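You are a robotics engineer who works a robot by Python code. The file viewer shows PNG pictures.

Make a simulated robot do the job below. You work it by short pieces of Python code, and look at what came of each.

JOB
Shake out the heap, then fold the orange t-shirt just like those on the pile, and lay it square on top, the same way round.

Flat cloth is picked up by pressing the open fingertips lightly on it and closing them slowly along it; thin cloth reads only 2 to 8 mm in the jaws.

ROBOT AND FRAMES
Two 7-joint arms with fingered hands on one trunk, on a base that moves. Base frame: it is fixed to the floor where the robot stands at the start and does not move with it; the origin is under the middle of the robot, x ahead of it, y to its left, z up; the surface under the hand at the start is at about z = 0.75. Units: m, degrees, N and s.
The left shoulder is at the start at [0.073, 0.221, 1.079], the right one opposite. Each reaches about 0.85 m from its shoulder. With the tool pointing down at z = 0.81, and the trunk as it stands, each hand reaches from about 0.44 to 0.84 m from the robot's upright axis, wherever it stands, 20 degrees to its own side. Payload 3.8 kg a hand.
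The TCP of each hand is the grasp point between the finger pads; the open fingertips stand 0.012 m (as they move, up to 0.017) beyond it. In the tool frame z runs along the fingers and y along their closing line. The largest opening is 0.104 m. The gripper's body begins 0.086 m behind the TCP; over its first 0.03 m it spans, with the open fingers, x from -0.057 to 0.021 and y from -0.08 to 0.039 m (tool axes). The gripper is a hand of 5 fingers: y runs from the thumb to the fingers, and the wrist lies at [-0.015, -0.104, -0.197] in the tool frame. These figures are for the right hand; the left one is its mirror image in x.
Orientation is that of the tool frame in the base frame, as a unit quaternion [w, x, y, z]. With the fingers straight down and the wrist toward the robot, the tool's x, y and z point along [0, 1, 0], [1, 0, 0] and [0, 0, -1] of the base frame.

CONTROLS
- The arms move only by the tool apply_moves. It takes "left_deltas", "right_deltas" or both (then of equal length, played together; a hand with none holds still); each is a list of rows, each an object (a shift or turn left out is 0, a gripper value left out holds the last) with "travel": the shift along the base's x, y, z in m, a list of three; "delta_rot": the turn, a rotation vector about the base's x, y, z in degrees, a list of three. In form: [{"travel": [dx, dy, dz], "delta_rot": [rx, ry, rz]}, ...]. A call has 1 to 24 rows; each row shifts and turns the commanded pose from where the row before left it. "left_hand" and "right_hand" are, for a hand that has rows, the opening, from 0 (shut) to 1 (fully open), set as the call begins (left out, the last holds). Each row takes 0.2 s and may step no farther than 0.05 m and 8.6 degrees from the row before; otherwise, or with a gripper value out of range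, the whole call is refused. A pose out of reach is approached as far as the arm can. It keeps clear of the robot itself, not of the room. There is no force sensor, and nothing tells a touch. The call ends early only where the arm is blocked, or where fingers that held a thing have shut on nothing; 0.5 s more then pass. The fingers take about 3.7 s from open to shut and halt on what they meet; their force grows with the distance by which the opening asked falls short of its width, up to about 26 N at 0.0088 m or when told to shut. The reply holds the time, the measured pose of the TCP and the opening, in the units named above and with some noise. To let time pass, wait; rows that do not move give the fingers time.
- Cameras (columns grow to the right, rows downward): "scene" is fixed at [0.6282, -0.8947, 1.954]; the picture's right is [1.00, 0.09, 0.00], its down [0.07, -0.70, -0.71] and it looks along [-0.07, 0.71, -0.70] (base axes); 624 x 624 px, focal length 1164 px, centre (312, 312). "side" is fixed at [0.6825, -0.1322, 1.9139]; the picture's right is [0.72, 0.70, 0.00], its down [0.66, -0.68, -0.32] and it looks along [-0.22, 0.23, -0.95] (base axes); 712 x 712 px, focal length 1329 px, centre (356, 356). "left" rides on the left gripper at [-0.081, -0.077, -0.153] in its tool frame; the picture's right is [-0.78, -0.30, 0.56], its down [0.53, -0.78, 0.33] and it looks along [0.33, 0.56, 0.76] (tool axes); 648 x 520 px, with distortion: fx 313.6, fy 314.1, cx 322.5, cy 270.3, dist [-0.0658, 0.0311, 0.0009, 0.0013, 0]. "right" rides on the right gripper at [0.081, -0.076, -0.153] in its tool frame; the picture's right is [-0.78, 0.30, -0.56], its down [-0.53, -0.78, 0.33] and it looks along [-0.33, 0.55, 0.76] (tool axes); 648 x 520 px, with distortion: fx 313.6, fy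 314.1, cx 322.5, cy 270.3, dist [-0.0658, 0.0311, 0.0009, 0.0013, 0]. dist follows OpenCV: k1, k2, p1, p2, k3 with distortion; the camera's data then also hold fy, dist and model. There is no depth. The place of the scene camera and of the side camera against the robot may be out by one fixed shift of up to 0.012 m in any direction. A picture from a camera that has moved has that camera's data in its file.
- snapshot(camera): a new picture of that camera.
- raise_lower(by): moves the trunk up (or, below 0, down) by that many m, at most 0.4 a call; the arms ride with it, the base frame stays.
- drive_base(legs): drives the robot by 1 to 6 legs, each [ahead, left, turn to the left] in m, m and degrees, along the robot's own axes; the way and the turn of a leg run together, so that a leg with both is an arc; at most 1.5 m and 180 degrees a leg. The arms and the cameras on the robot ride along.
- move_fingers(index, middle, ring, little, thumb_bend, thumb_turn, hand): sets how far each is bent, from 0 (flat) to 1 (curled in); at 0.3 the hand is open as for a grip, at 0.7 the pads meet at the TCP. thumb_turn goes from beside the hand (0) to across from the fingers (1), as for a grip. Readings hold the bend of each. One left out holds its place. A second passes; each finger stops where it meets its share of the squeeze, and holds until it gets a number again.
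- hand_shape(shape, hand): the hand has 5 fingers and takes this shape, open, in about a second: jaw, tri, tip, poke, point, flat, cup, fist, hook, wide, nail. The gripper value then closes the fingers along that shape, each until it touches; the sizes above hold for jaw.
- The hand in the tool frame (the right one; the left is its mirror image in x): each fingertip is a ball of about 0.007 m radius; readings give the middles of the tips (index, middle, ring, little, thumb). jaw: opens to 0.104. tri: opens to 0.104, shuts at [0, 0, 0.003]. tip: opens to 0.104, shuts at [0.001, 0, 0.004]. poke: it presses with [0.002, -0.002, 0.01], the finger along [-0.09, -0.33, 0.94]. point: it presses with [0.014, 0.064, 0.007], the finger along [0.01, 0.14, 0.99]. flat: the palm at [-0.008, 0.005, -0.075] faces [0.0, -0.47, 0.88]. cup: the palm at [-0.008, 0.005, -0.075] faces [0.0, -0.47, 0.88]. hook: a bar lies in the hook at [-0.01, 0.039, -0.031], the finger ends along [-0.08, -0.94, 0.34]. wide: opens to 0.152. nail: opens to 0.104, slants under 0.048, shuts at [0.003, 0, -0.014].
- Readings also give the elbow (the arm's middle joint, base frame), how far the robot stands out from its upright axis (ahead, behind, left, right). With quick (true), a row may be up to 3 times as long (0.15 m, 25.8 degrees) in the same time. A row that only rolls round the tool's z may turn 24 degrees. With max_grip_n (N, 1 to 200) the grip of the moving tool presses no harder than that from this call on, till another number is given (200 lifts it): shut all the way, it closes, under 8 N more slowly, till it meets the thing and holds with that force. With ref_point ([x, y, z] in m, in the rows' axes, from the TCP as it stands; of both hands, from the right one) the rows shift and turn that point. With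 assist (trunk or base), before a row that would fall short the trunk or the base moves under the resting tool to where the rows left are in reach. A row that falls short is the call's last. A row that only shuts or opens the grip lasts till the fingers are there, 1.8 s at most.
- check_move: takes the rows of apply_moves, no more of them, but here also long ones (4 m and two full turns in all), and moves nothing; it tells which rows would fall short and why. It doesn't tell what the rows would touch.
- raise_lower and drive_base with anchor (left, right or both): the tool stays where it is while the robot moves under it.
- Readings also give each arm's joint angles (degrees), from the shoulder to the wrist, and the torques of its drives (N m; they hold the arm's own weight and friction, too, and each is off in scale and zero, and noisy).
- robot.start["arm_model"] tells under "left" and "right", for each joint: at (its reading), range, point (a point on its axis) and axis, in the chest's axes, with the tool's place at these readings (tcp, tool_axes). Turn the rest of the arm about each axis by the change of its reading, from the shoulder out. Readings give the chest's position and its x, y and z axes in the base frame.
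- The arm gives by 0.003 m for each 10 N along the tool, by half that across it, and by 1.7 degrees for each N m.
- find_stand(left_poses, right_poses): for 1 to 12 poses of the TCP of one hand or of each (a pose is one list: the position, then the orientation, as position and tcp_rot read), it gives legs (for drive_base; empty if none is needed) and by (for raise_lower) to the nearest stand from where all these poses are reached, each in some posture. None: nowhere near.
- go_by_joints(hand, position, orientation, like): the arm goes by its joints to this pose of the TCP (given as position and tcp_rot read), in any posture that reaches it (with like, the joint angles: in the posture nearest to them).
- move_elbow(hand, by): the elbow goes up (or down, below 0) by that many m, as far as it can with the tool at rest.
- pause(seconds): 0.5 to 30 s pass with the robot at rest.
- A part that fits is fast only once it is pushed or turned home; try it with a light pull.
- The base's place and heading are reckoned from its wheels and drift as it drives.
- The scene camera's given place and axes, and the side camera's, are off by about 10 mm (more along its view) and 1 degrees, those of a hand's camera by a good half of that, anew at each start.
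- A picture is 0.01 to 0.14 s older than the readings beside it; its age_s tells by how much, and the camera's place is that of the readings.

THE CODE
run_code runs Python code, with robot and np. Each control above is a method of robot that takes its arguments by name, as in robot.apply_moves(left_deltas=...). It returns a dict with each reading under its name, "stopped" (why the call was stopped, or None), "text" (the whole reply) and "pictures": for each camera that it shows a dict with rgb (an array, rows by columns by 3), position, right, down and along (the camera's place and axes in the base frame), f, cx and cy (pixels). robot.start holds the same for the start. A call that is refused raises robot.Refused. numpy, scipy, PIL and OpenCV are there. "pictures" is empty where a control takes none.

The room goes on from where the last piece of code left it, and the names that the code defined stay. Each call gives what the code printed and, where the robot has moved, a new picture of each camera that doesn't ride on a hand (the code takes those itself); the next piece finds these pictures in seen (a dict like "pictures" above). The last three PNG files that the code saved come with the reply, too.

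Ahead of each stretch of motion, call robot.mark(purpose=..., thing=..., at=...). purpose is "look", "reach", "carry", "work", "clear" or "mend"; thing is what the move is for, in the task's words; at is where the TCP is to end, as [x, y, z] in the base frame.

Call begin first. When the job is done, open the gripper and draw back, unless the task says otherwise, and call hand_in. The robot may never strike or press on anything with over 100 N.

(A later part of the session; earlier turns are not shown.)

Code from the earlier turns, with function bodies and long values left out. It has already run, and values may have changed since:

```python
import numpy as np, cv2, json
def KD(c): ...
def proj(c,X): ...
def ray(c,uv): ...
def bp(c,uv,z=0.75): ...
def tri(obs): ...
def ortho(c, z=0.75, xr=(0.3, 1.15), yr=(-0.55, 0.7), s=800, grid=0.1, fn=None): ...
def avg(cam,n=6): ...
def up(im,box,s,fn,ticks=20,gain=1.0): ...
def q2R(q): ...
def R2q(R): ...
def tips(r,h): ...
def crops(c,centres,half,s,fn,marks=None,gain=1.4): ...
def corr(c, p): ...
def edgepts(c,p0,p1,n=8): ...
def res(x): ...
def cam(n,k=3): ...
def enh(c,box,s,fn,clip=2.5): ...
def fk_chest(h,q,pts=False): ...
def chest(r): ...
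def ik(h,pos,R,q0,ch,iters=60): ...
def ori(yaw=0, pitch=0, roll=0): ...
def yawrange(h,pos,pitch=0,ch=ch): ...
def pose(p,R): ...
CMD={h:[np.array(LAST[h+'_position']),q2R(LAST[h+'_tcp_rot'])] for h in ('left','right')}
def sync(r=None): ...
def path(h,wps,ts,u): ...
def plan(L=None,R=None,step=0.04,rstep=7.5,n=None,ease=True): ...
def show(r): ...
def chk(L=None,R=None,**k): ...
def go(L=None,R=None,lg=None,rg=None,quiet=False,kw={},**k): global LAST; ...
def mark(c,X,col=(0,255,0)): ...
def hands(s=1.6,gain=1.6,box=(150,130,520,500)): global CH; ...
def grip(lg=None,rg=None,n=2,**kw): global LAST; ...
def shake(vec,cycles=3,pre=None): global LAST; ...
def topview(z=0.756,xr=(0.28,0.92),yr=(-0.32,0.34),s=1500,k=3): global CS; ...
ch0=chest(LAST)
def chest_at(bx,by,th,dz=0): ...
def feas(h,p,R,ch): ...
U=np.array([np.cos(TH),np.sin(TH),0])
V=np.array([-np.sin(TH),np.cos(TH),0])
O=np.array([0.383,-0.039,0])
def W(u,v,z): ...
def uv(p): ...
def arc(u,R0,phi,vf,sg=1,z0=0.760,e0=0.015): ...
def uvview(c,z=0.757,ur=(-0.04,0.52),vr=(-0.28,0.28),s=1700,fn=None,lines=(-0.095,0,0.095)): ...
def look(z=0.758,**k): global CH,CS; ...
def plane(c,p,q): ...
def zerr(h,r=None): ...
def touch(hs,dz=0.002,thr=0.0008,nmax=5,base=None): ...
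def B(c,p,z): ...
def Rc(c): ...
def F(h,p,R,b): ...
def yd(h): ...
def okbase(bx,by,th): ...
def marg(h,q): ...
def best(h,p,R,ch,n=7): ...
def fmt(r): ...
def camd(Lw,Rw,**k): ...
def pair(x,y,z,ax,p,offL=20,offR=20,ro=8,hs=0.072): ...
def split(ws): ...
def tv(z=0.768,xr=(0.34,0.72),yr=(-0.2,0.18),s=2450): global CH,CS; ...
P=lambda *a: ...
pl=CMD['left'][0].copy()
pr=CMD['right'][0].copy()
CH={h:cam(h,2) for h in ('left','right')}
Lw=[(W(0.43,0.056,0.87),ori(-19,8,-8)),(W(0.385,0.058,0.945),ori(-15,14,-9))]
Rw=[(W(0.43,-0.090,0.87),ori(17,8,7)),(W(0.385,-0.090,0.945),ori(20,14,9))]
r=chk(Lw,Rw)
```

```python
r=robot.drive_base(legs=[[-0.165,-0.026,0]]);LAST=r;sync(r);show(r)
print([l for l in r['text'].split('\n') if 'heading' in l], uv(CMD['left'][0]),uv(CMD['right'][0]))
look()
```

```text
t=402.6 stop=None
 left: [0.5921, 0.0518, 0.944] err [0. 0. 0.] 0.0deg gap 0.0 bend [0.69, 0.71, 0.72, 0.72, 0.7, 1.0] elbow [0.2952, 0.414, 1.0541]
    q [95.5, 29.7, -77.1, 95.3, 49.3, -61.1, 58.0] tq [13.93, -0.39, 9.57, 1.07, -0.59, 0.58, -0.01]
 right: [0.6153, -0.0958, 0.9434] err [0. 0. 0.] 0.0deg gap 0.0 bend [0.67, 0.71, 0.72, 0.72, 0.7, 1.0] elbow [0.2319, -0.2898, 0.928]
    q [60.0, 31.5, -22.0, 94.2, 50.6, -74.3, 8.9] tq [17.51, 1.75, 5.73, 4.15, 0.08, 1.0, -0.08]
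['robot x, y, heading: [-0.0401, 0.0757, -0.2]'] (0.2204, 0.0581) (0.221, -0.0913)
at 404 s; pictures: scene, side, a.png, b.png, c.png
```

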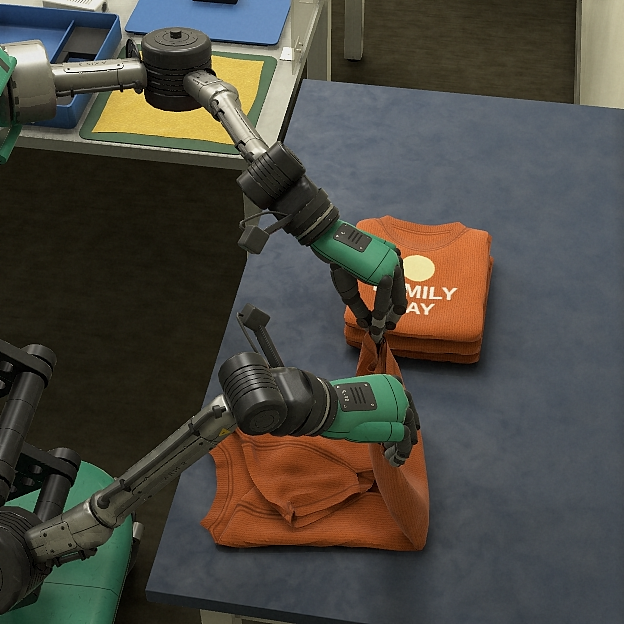

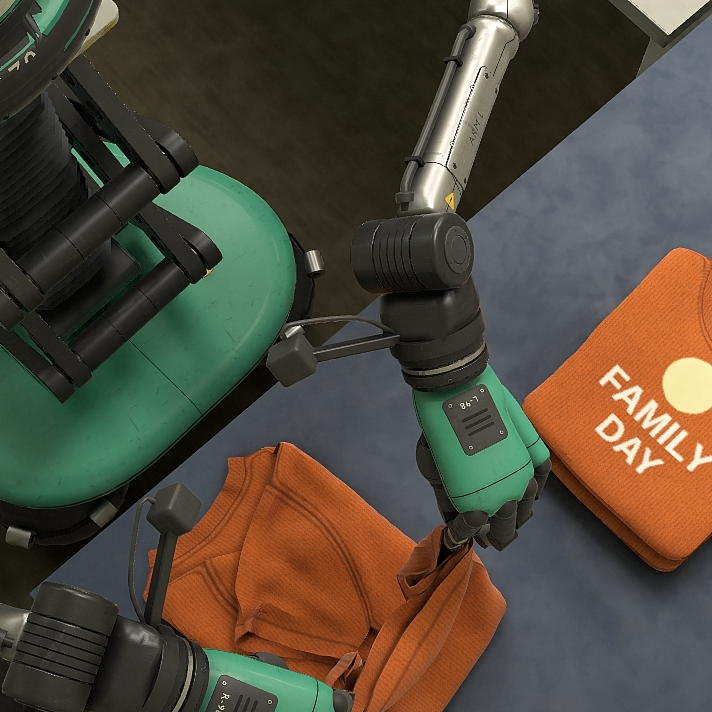

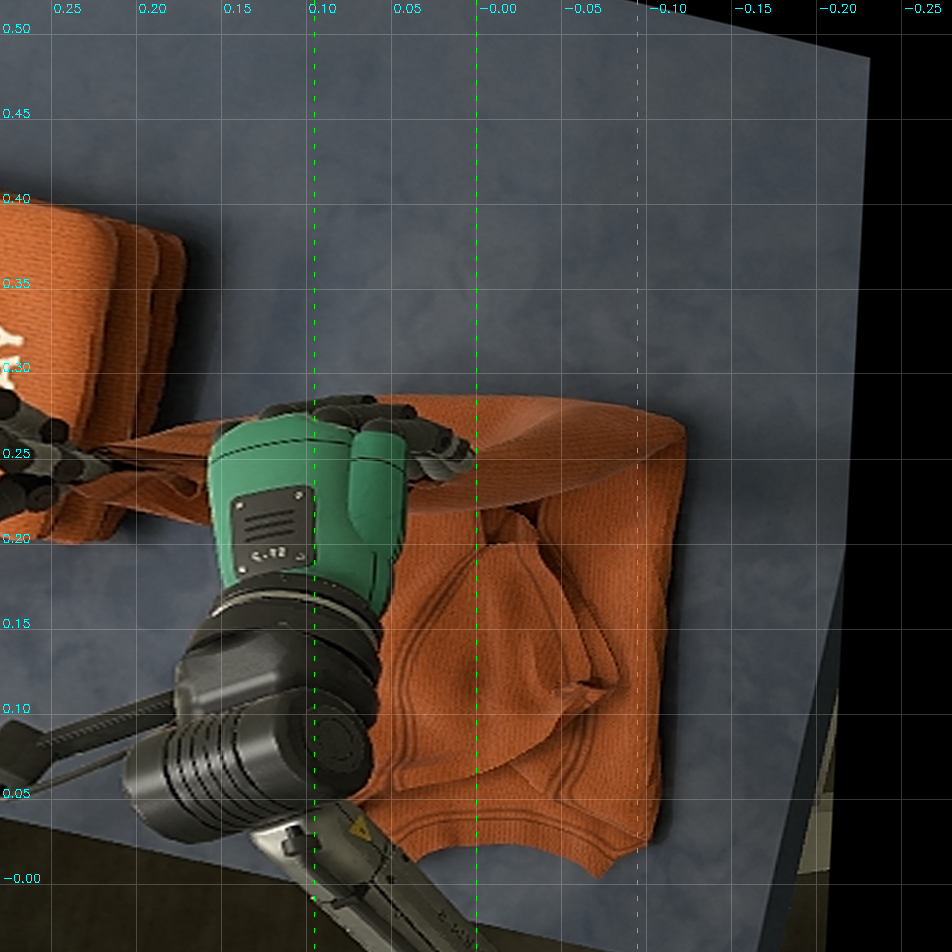

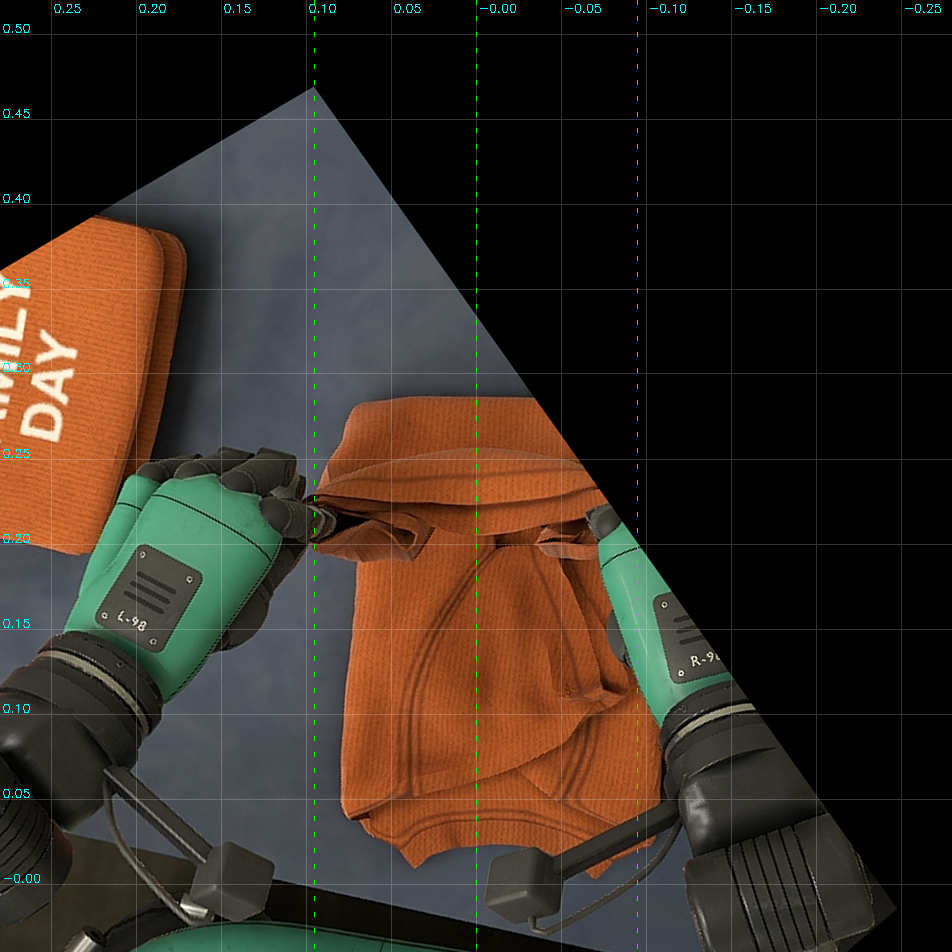

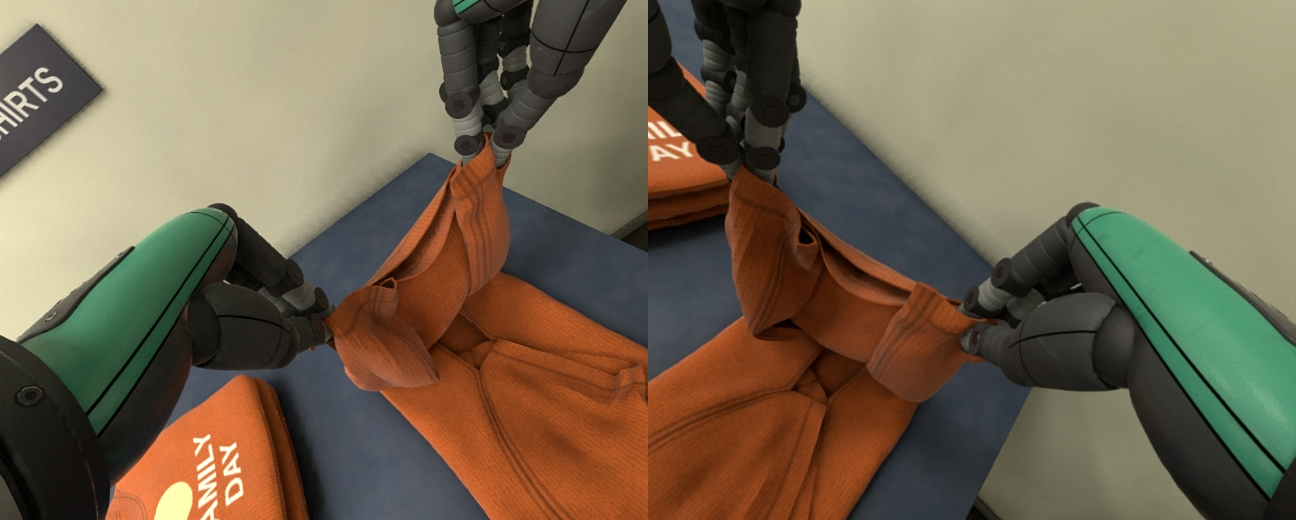

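```python
Lw=[(W(0.14,0.061,0.925),ori(-14,22,-11)),(W(0.085,0.062,0.865),ori(-13,30,-13)),(W(0.055,0.062,0.812),ori(-12,35,-14))]
Rw=[(W(0.14,-0.093,0.925),ori(20,22,11)),(W(0.083,-0.094,0.865),ori(21,30,13)),(W(0.05,-0.094,0.812),ori(22,35,14))]
print(camd(Lw,Rw).round(3))
r=chk(Lw,Rw)
if 'every row is in reach' in r['text']:
    go(Lw,Rw,step=0.025)
    look(0.765,ur=(-0.06,0.34),vr=(-0.2,0.2),s=2300)
```

```text
[0.111 0.121 0.132 0.145 0.157 0.164 0.17 ]
6 rows: every row is in reach
left fingertips at the last pose, as now bent (base frame): [[0.429, 0.023, 0.812], [0.434, 0.04, 0.808], [0.436, 0.056, 0.806], [0.437, 0.074, 0.815], [0.427, 0.031, 0.808]]
right fingertips at the last pose, as now bent (base frame): [[0.448, -0.114, 0.814], [0.456, -0.132, 0.809], [0.459, -0.148, 0.807], [0.463, -0.165, 0.815], [0.446, -0.126, 0.808]]
t=406.0 stop=None
 left: [0.4264, 0.0306, 0.8131] err [-1.6 -0.   1.1] 0.2deg gap 0.0 bend [0.7, 0.71, 0.72, 0.72, 0.7, 1.0] elbow [0.2259, 0.458, 0.9371]
    q [67.1, 39.7, -92.1, 128.3, -19.5, -66.8, 96.8] tq [8.61, 0.49, 6.92, 4.28, -1.13, 0.1, -0.03]
 right: [0.4454, -0.1247, 0.8132] err [-1.2 -0.3  1.2] 0.5deg gap 0.0 bend [0.67, 0.71, 0.72, 0.72, 0.7, 1.0] elbow [-0.027, -0.3381, 0.864]
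    q [-8.7, 40.2, 7.2, 127.0, 68.6, -31.9, -16.7] tq [6.34, 5.43, 4.55, 4.86, 0.43, 1.1, -0.13]
at 409 s; pictures: scene, side, a.png, b.png, c.png
```

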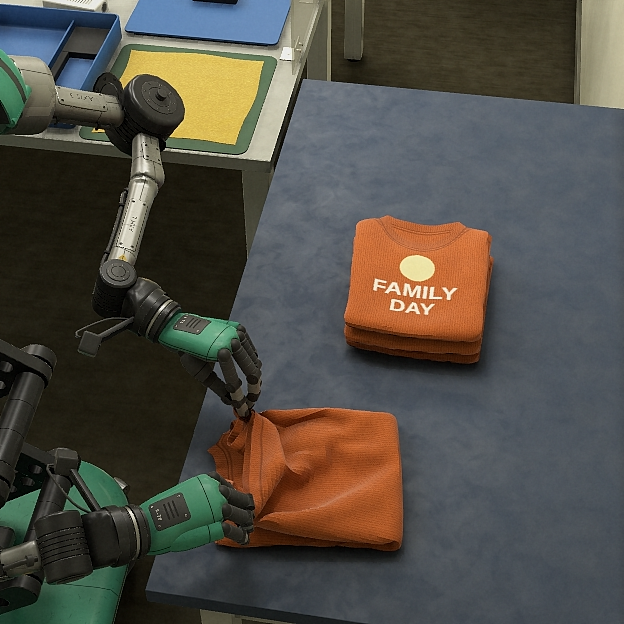

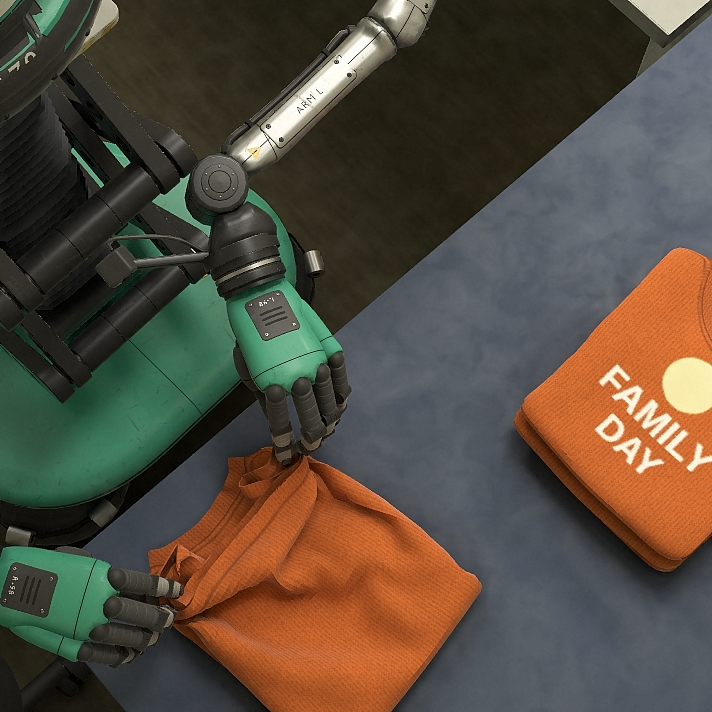

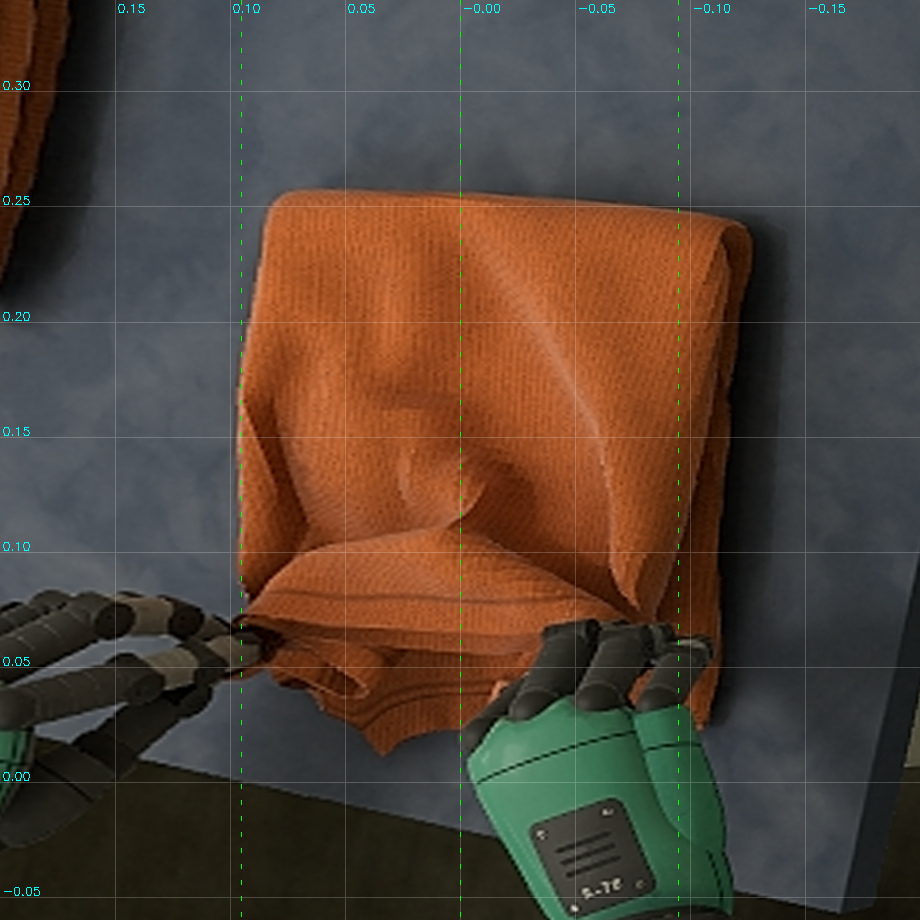

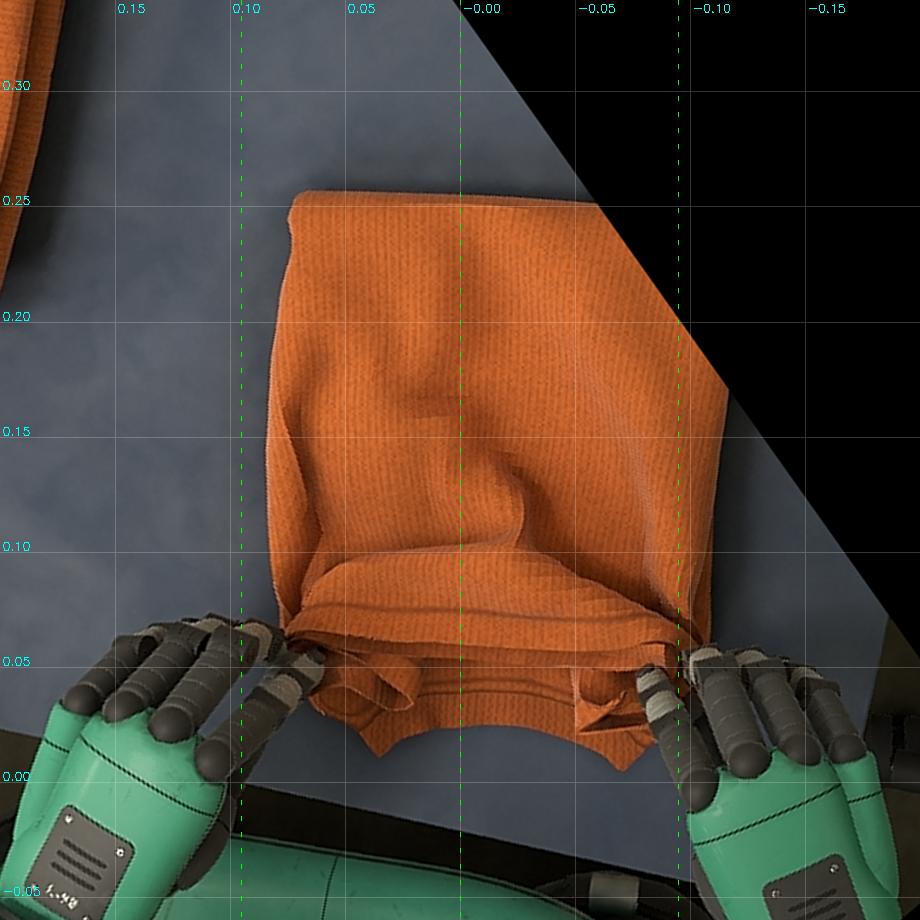

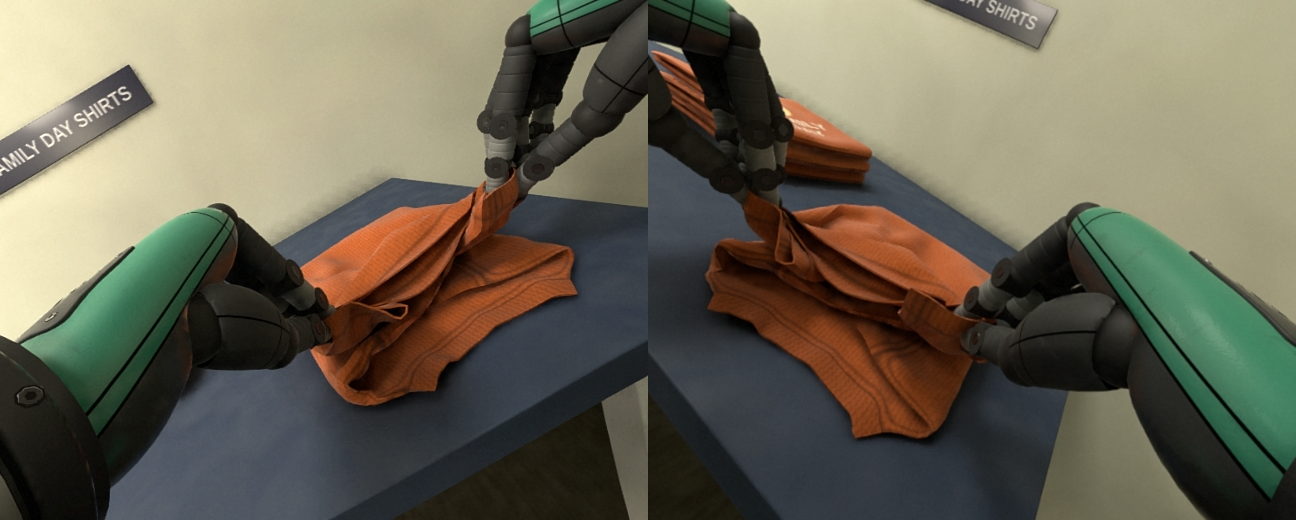

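```python
Lw=[(W(0.043,0.066,0.797),ori(-12,36,-14)),(W(0.038,0.066,0.786),ori(-12,37,-14))]
Rw=[(W(0.038,-0.098,0.797),ori(22,36,14)),(W(0.032,-0.098,0.784),ori(22,37,14))]
r=chk(Lw,Rw)
if 'every row is in reach' in r['text']:
    go(Lw,Rw,n=5)
    look(0.768,ur=(-0.06,0.34),vr=(-0.2,0.2),s=2300)
```

```text
1 rows: every row is in reach
left fingertips at the last pose, as now bent (base frame): [[0.412, 0.024, 0.786], [0.416, 0.041, 0.782], [0.419, 0.057, 0.78], [0.42, 0.075, 0.789], [0.409, 0.033, 0.782]]
right fingertips at the last pose, as now bent (base frame): [[0.431, -0.12, 0.786], [0.438, -0.139, 0.781], [0.442, -0.155, 0.779], [0.446, -0.172, 0.787], [0.428, -0.132, 0.78]]
t=410.1 stop=None
 left: [0.4102, 0.0323, 0.7864] err [-0.4  0.3  0.4] 0.1deg gap 0.0 bend [0.7, 0.71, 0.72, 0.72, 0.7, 1.0] elbow [0.2149, 0.4591, 0.9241]
    q [63.4, 39.9, -95.7, 127.0, -29.0, -66.9, 100.9] tq [8.02, -0.1, 6.69, 4.66, -1.02, -0.15, -0.01]
 right: [0.428, -0.1311, 0.784] err [-1.5 -0.1  0. ] 0.2deg gap 0.0 bend [0.67, 0.71, 0.72, 0.72, 0.7, 1.0] elbow [-0.0518, -0.3369, 0.8711]
    q [-15.2, 40.0, 7.7, 125.2, 79.7, -25.5, -31.1] tq [5.47, 4.38, 4.89, 5.98, 0.22, 0.93, -0.03]
at 410 s; pictures: scene, side, a.png, b.png, c.png
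```

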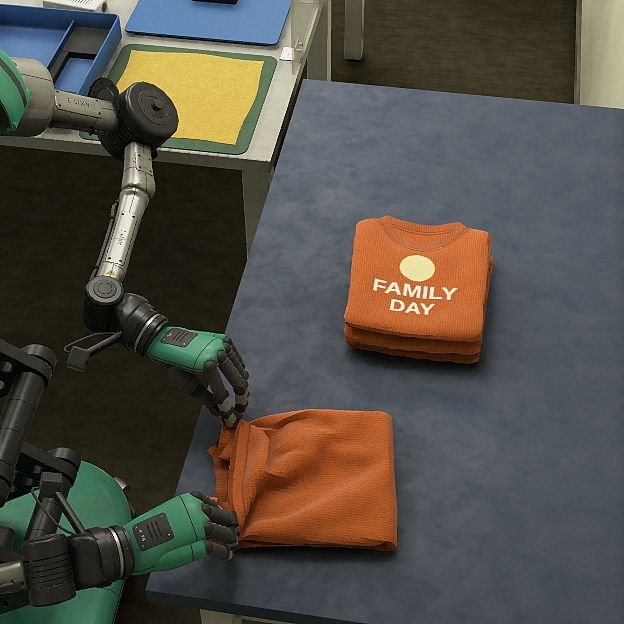

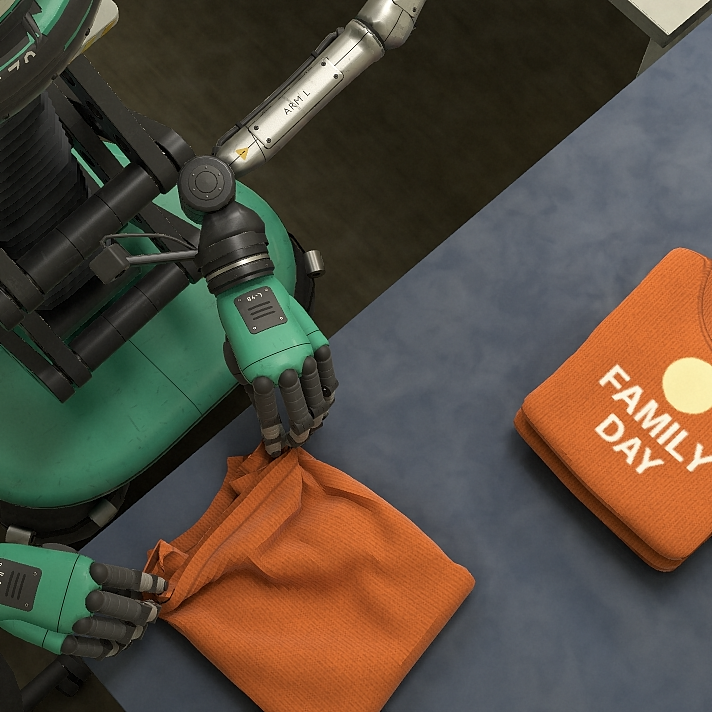

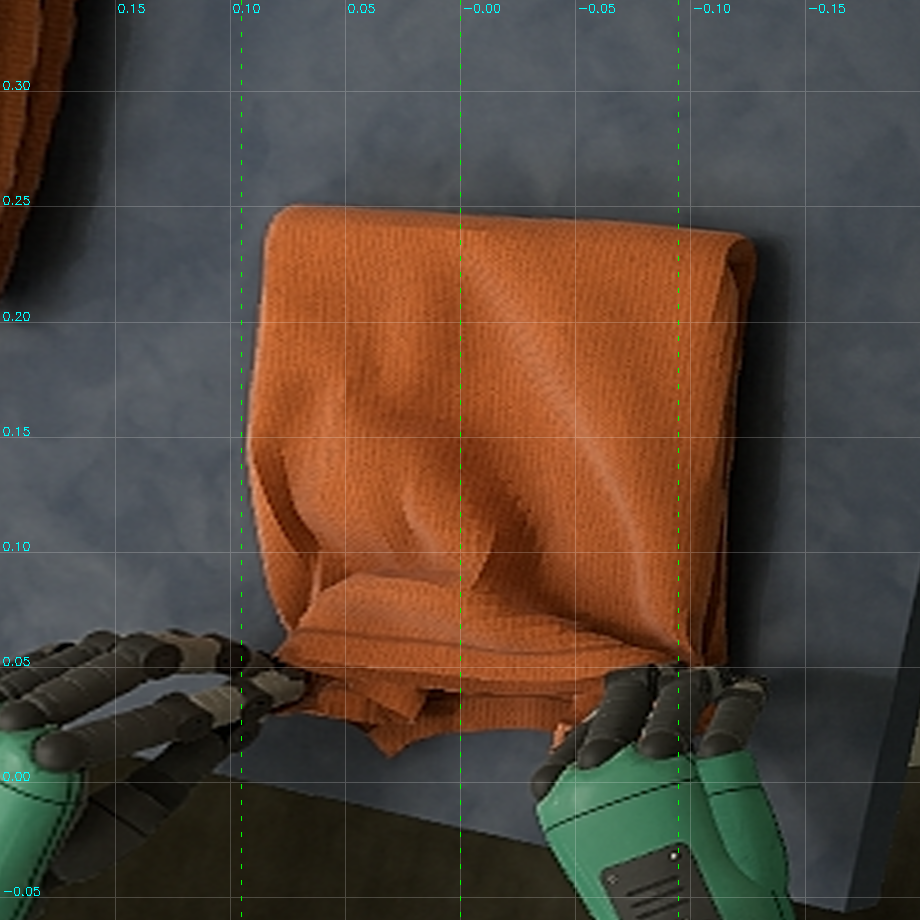

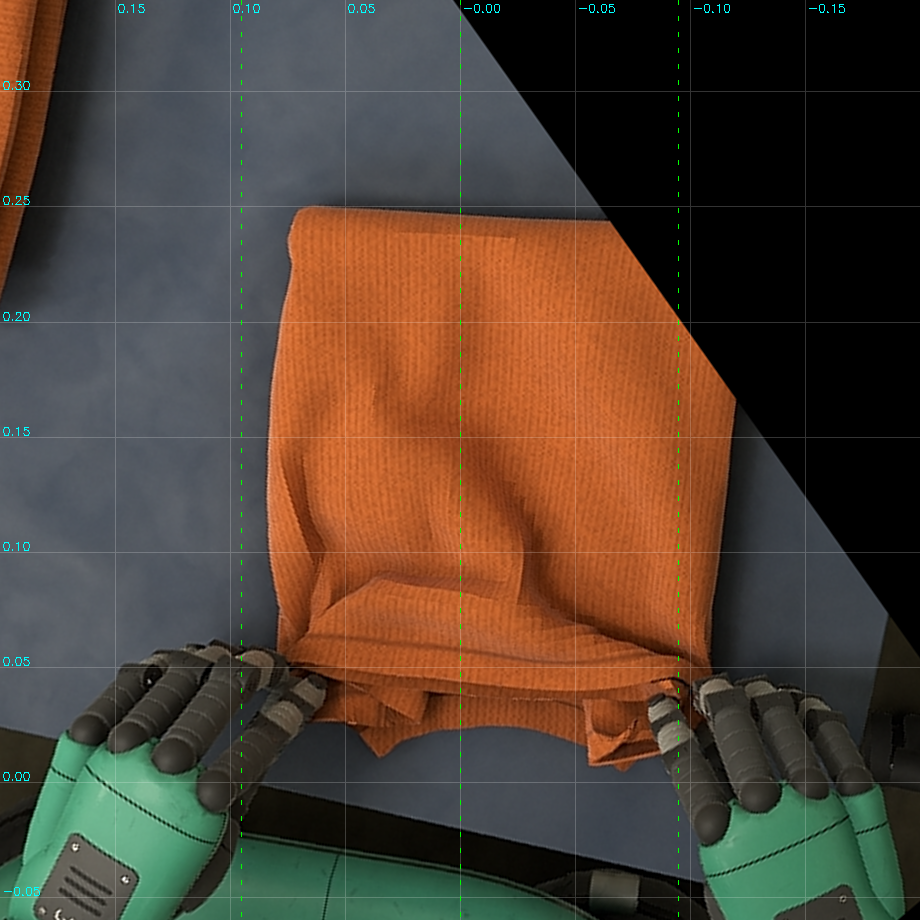

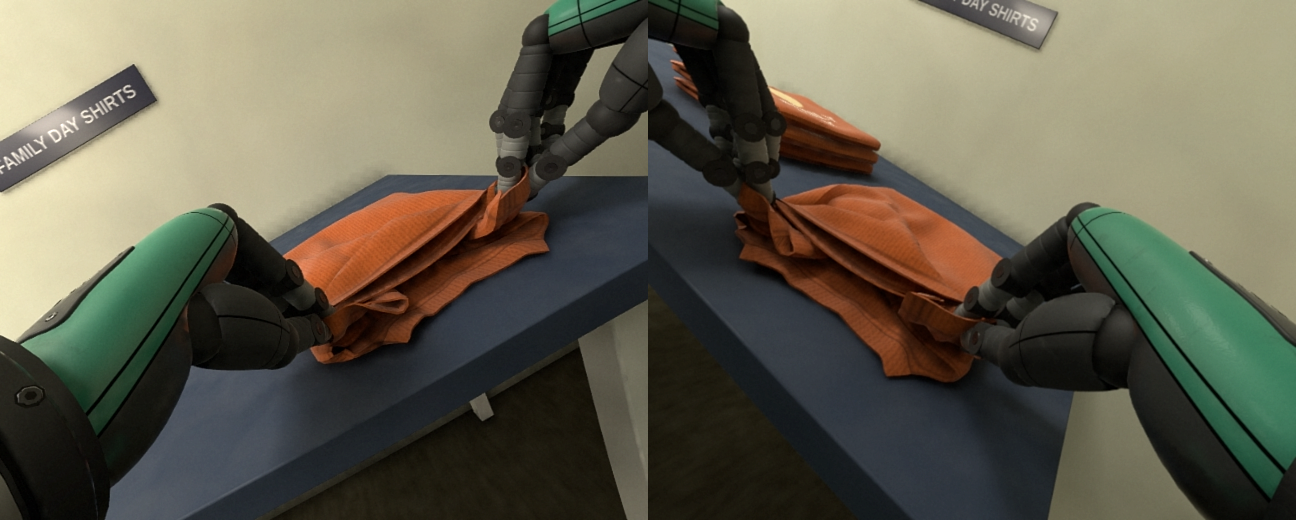

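```python
CH={h:cam(h,4) for h in ('left','right')};CS={n:cam(n,5) for n in ('scene','side')}
up(CH['left']['rgb'],(270,150,570,380),3.6,'a.png',gain=1.6);up(CH['right']['rgb'],(70,160,370,390),3.6,'b.png',gain=1.6)
up(CS['scene']['rgb'],(190,390,410,570),5,'c.png',gain=1.3)
```

```text
at 410 s; pictures: a.png, b.png, c.png
```

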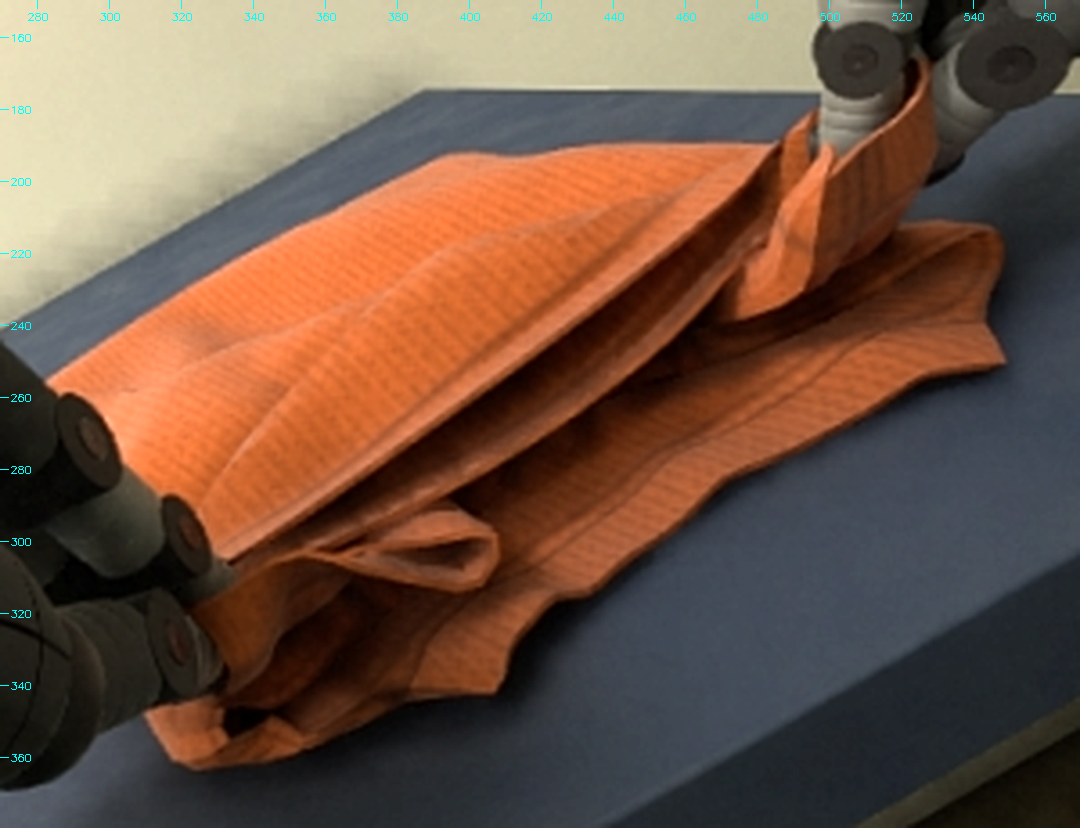

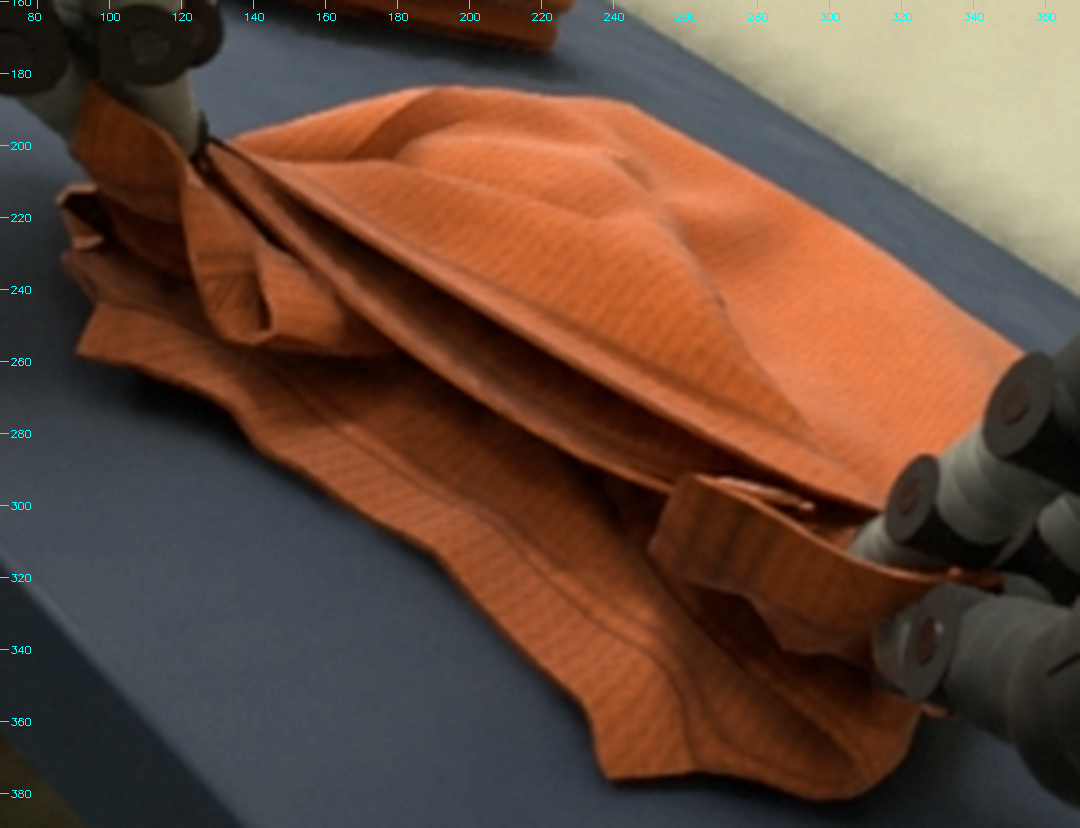

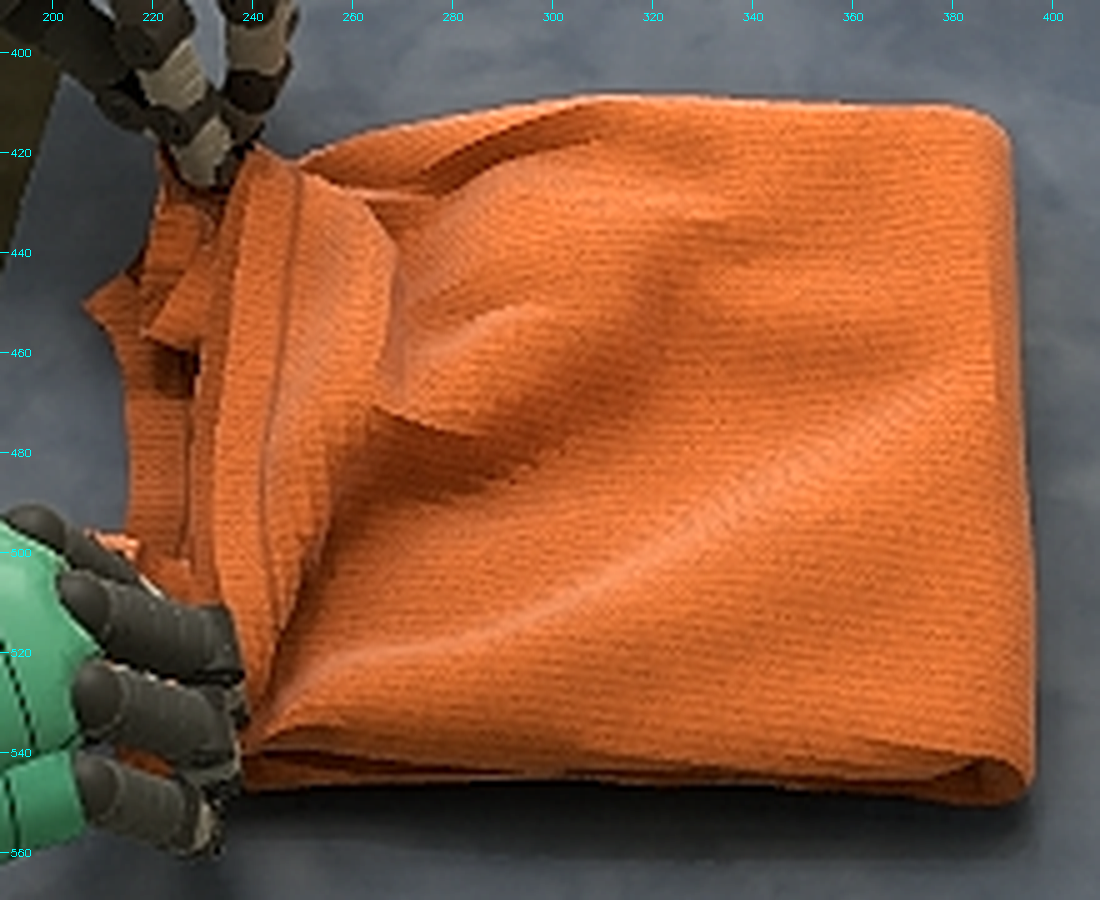

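```python
robot.mark(purpose='clear',thing='orange t-shirt',at=W(0.025,-0.098,0.81).tolist())
pl=CMD['left'][0].copy();pr=CMD['right'][0].copy()
go(L=[(pl-0.006*U+[0,0,0.002],ori(-12,33,-13))],R=[(pr-0.006*U+[0,0,0.002],ori(22,33,13))],lg=0.26,rg=0.26,n=5,ease=False,quiet=True)
go(L=[(pl-0.016*U+[0,0,0.024],ori(-13,26,-11))],R=[(pr-0.016*U+[0,0,0.024],ori(21,26,11))],n=3)
look(0.768,ur=(-0.06,0.34),vr=(-0.2,0.2),s=2300)
```

```text
t=412.7 stop=None
 left: [0.3937, 0.0296, 0.8107] err [-1.1  0.   0.7] 0.2deg gap 0.0272 bend [0.6, 0.59, 0.59, 0.6, 0.59, 1.0] elbow [0.2352, 0.45, 0.9419]
    q [68.9, 37.8, -91.2, 132.6, -6.9, -74.6, 91.3] tq [8.07, -0.49, 7.04, 3.79, -1.15, 0.17, 0.01]
 right: [0.4121, -0.1334, 0.809] err [-1.5  0.1  1. ] 0.2deg gap 0.0256 bend [0.59, 0.59, 0.59, 0.6, 0.6, 1.0] elbow [-0.045, -0.3379, 0.8699]
    q [-13.5, 39.9, 11.8, 134.5, 56.5, -42.1, -4.1] tq [5.53, 4.99, 4.17, 4.67, 0.29, 1.26, -0.18]
at 413 s; pictures: scene, side, a.png, b.png, c.png
```

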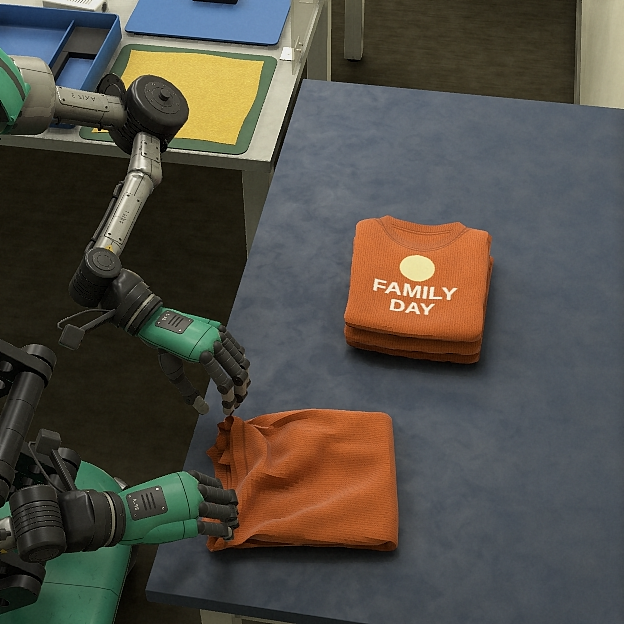

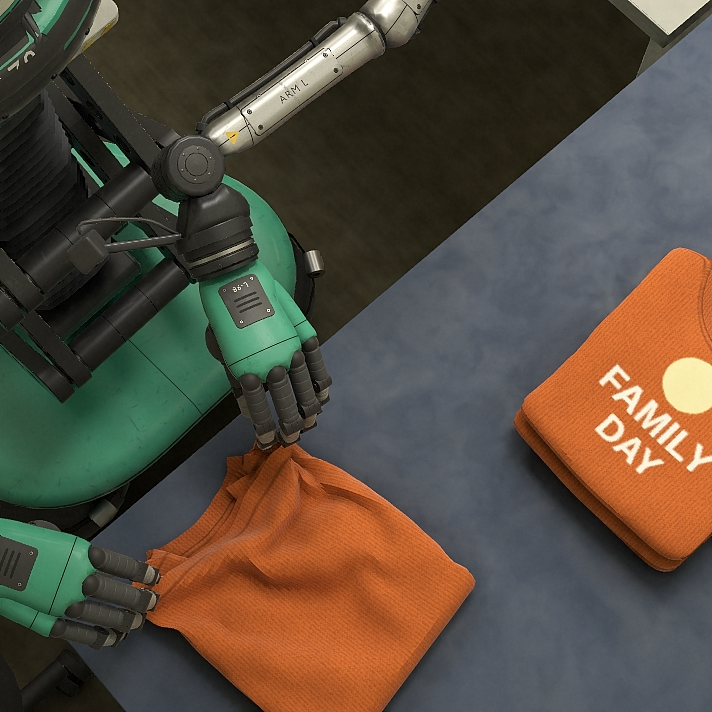

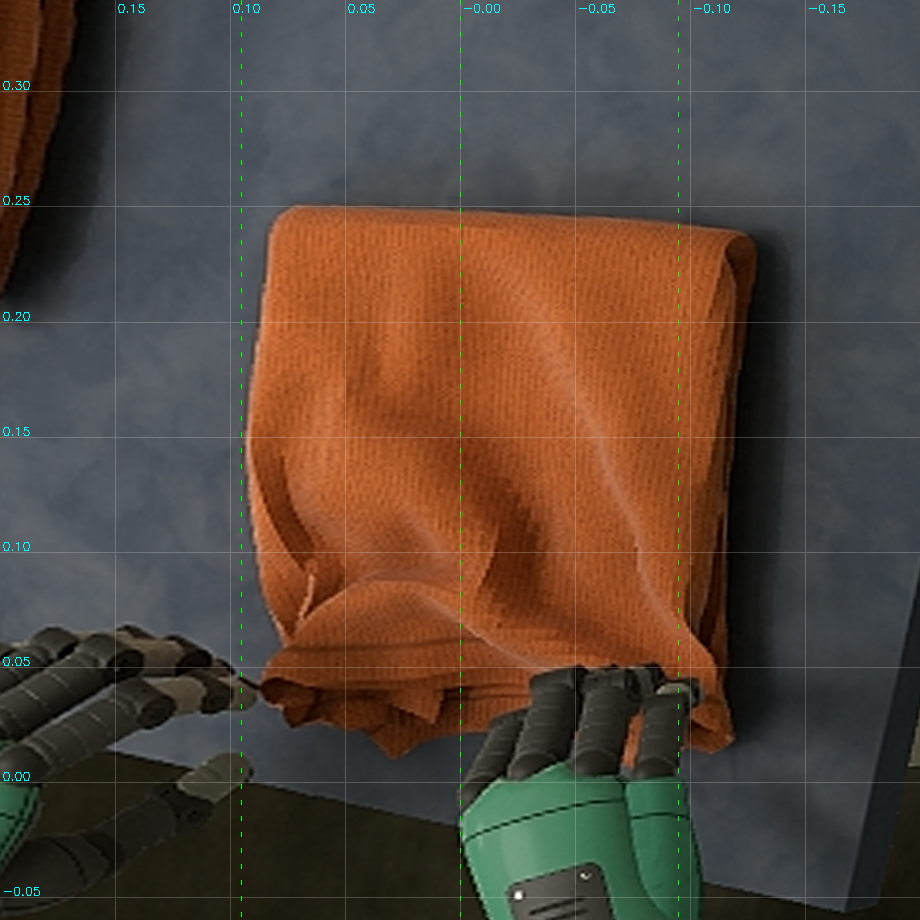

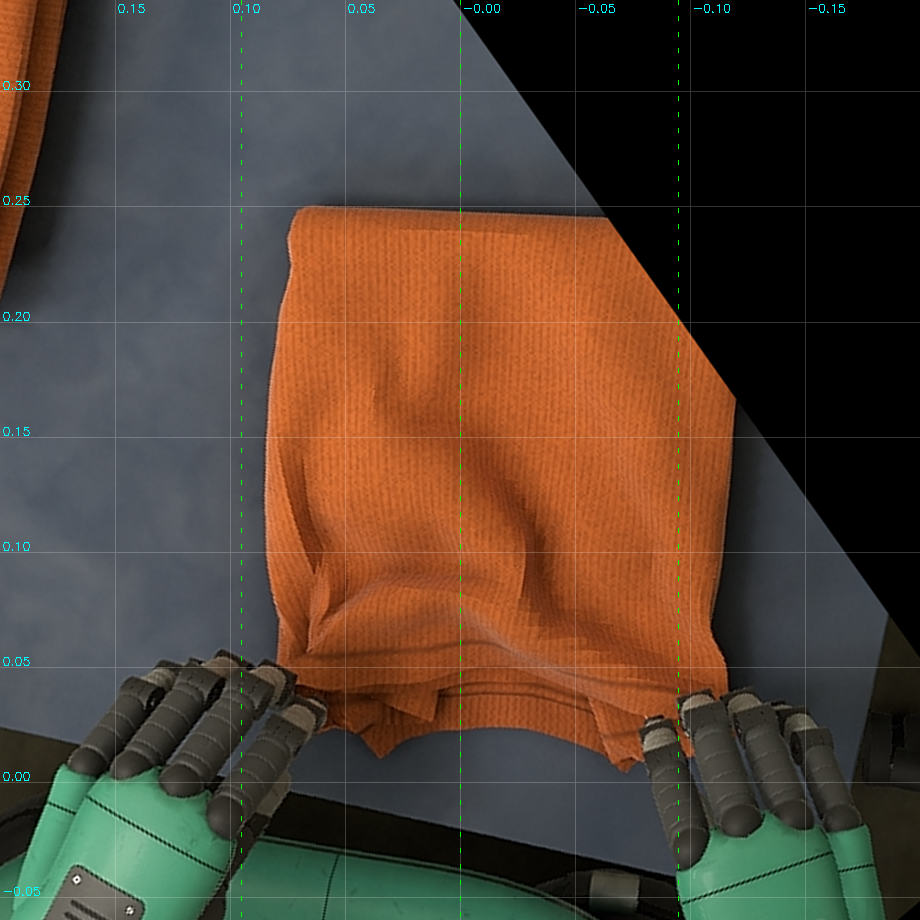

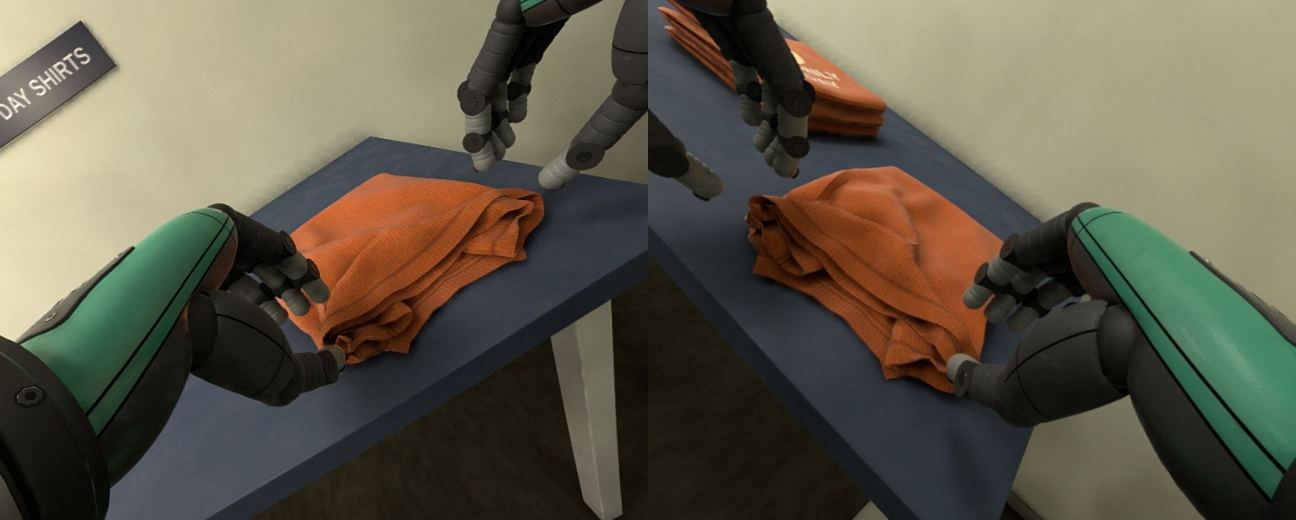

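```python
CH={h:cam(h,6) for h in ('left','right')};CS={n:cam(n,8) for n in ('scene','side')}
from scipy import ndimage as ndi
def warp(c,z,ur,vr,s):
    Wd=int((vr[1]-vr[0])*s);H=int((ur[1]-ur[0])*s)
    vv,uu=np.meshgrid(vr[1]-(np.arange(Wd)+.5)/s,ur[1]-(np.arange(H)+.5)/s)
    X=O+uu.reshape(-1,1)*U+vv.reshape(-1,1)*V+[0,0,z];p=proj(c,X).astype(np.float32)
    g=np.log(c['rgb'][...,0].astype(np.float32)+8)
    return cv2.remap(g,p[:,0].reshape(H,Wd),p[:,1].reshape(H,Wd),cv2.INTER_LINEAR)
def sweep(c1,c2,zs,ur,vr,s=1000,win=9,hp=8):
    S=[]
    for z in zs:
        a=warp(c1,z,ur,vr,s);b=warp(c2,z,ur,vr,s)
        a=ndi.gaussian_filter(a,1.2)-ndi.gaussian_filter(a,hp);b=ndi.gaussian_filter(b,1.2)-ndi.gaussian_filter(b,hp)
        f=lambda x:ndi.gaussian_filter(x,win)
        S.append(f(a*b)/np.sqrt(f(a*a)*f(b*b)+1e-10))
    S=np.array(S);return zs[S.argmax(0)],S.max(0)
zs=np.arange(0.75,0.815,0.002)
Zm,Q=sweep(CS['scene'],CS['side'],zs,(0,0.26),(-0.13,0.1))
print('v   ',' '.join(f'{v:6.2f}' for v in np.arange(0.07,-0.11,-0.02)))
for u in np.arange(0.23,0.02,-0.02):
    i=int((0.26-u)*1000);print(f'{u:.2f}',' '.join((f'{(Zm[i,int((0.1-v)*1000)]-0.751)*1000:4.0f}'+('  ' if Q[i,int((0.1-v)*1000)]>0.6 else '? ')) for v in np.arange(0.07,-0.11,-0.02)))
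up(CH['left']['rgb'],(270,150,570,380),3.6,'a.png',gain=1.6);up(CH['right']['rgb'],(70,160,370,410),3.6,'b.png',gain=1.6)
```

```text
v      0.07   0.05   0.03   0.01  -0.01  -0.03  -0.05  -0.07  -0.09
0.23   31     31     23     25     23     21     13?    57?    63? 
0.21   31     31     29     31     27     29     37?    -1?    63? 
0.19   29     31     31     29     25     21     35     -1?    -1? 
0.17   31     33     35     29     21     19     21?    35?    19? 
0.15   31     33     37     33     23     19     21     35     27  
0.13   31     31     37     39     29     23     21     31     27  
0.11   29     29     27     33     39     23     23     29     15  
0.09   25     27     27     33     41     41     25     27     35  
0.07   23?    29     31     31     33     41     35     41?    33  
0.05   23?    25     21     13     15?    13?    23?    39?    19? 
0.03   27?    19     13     11     15?    31?    21?    41?    51?
at 413 s; pictures: a.png, b.png
```

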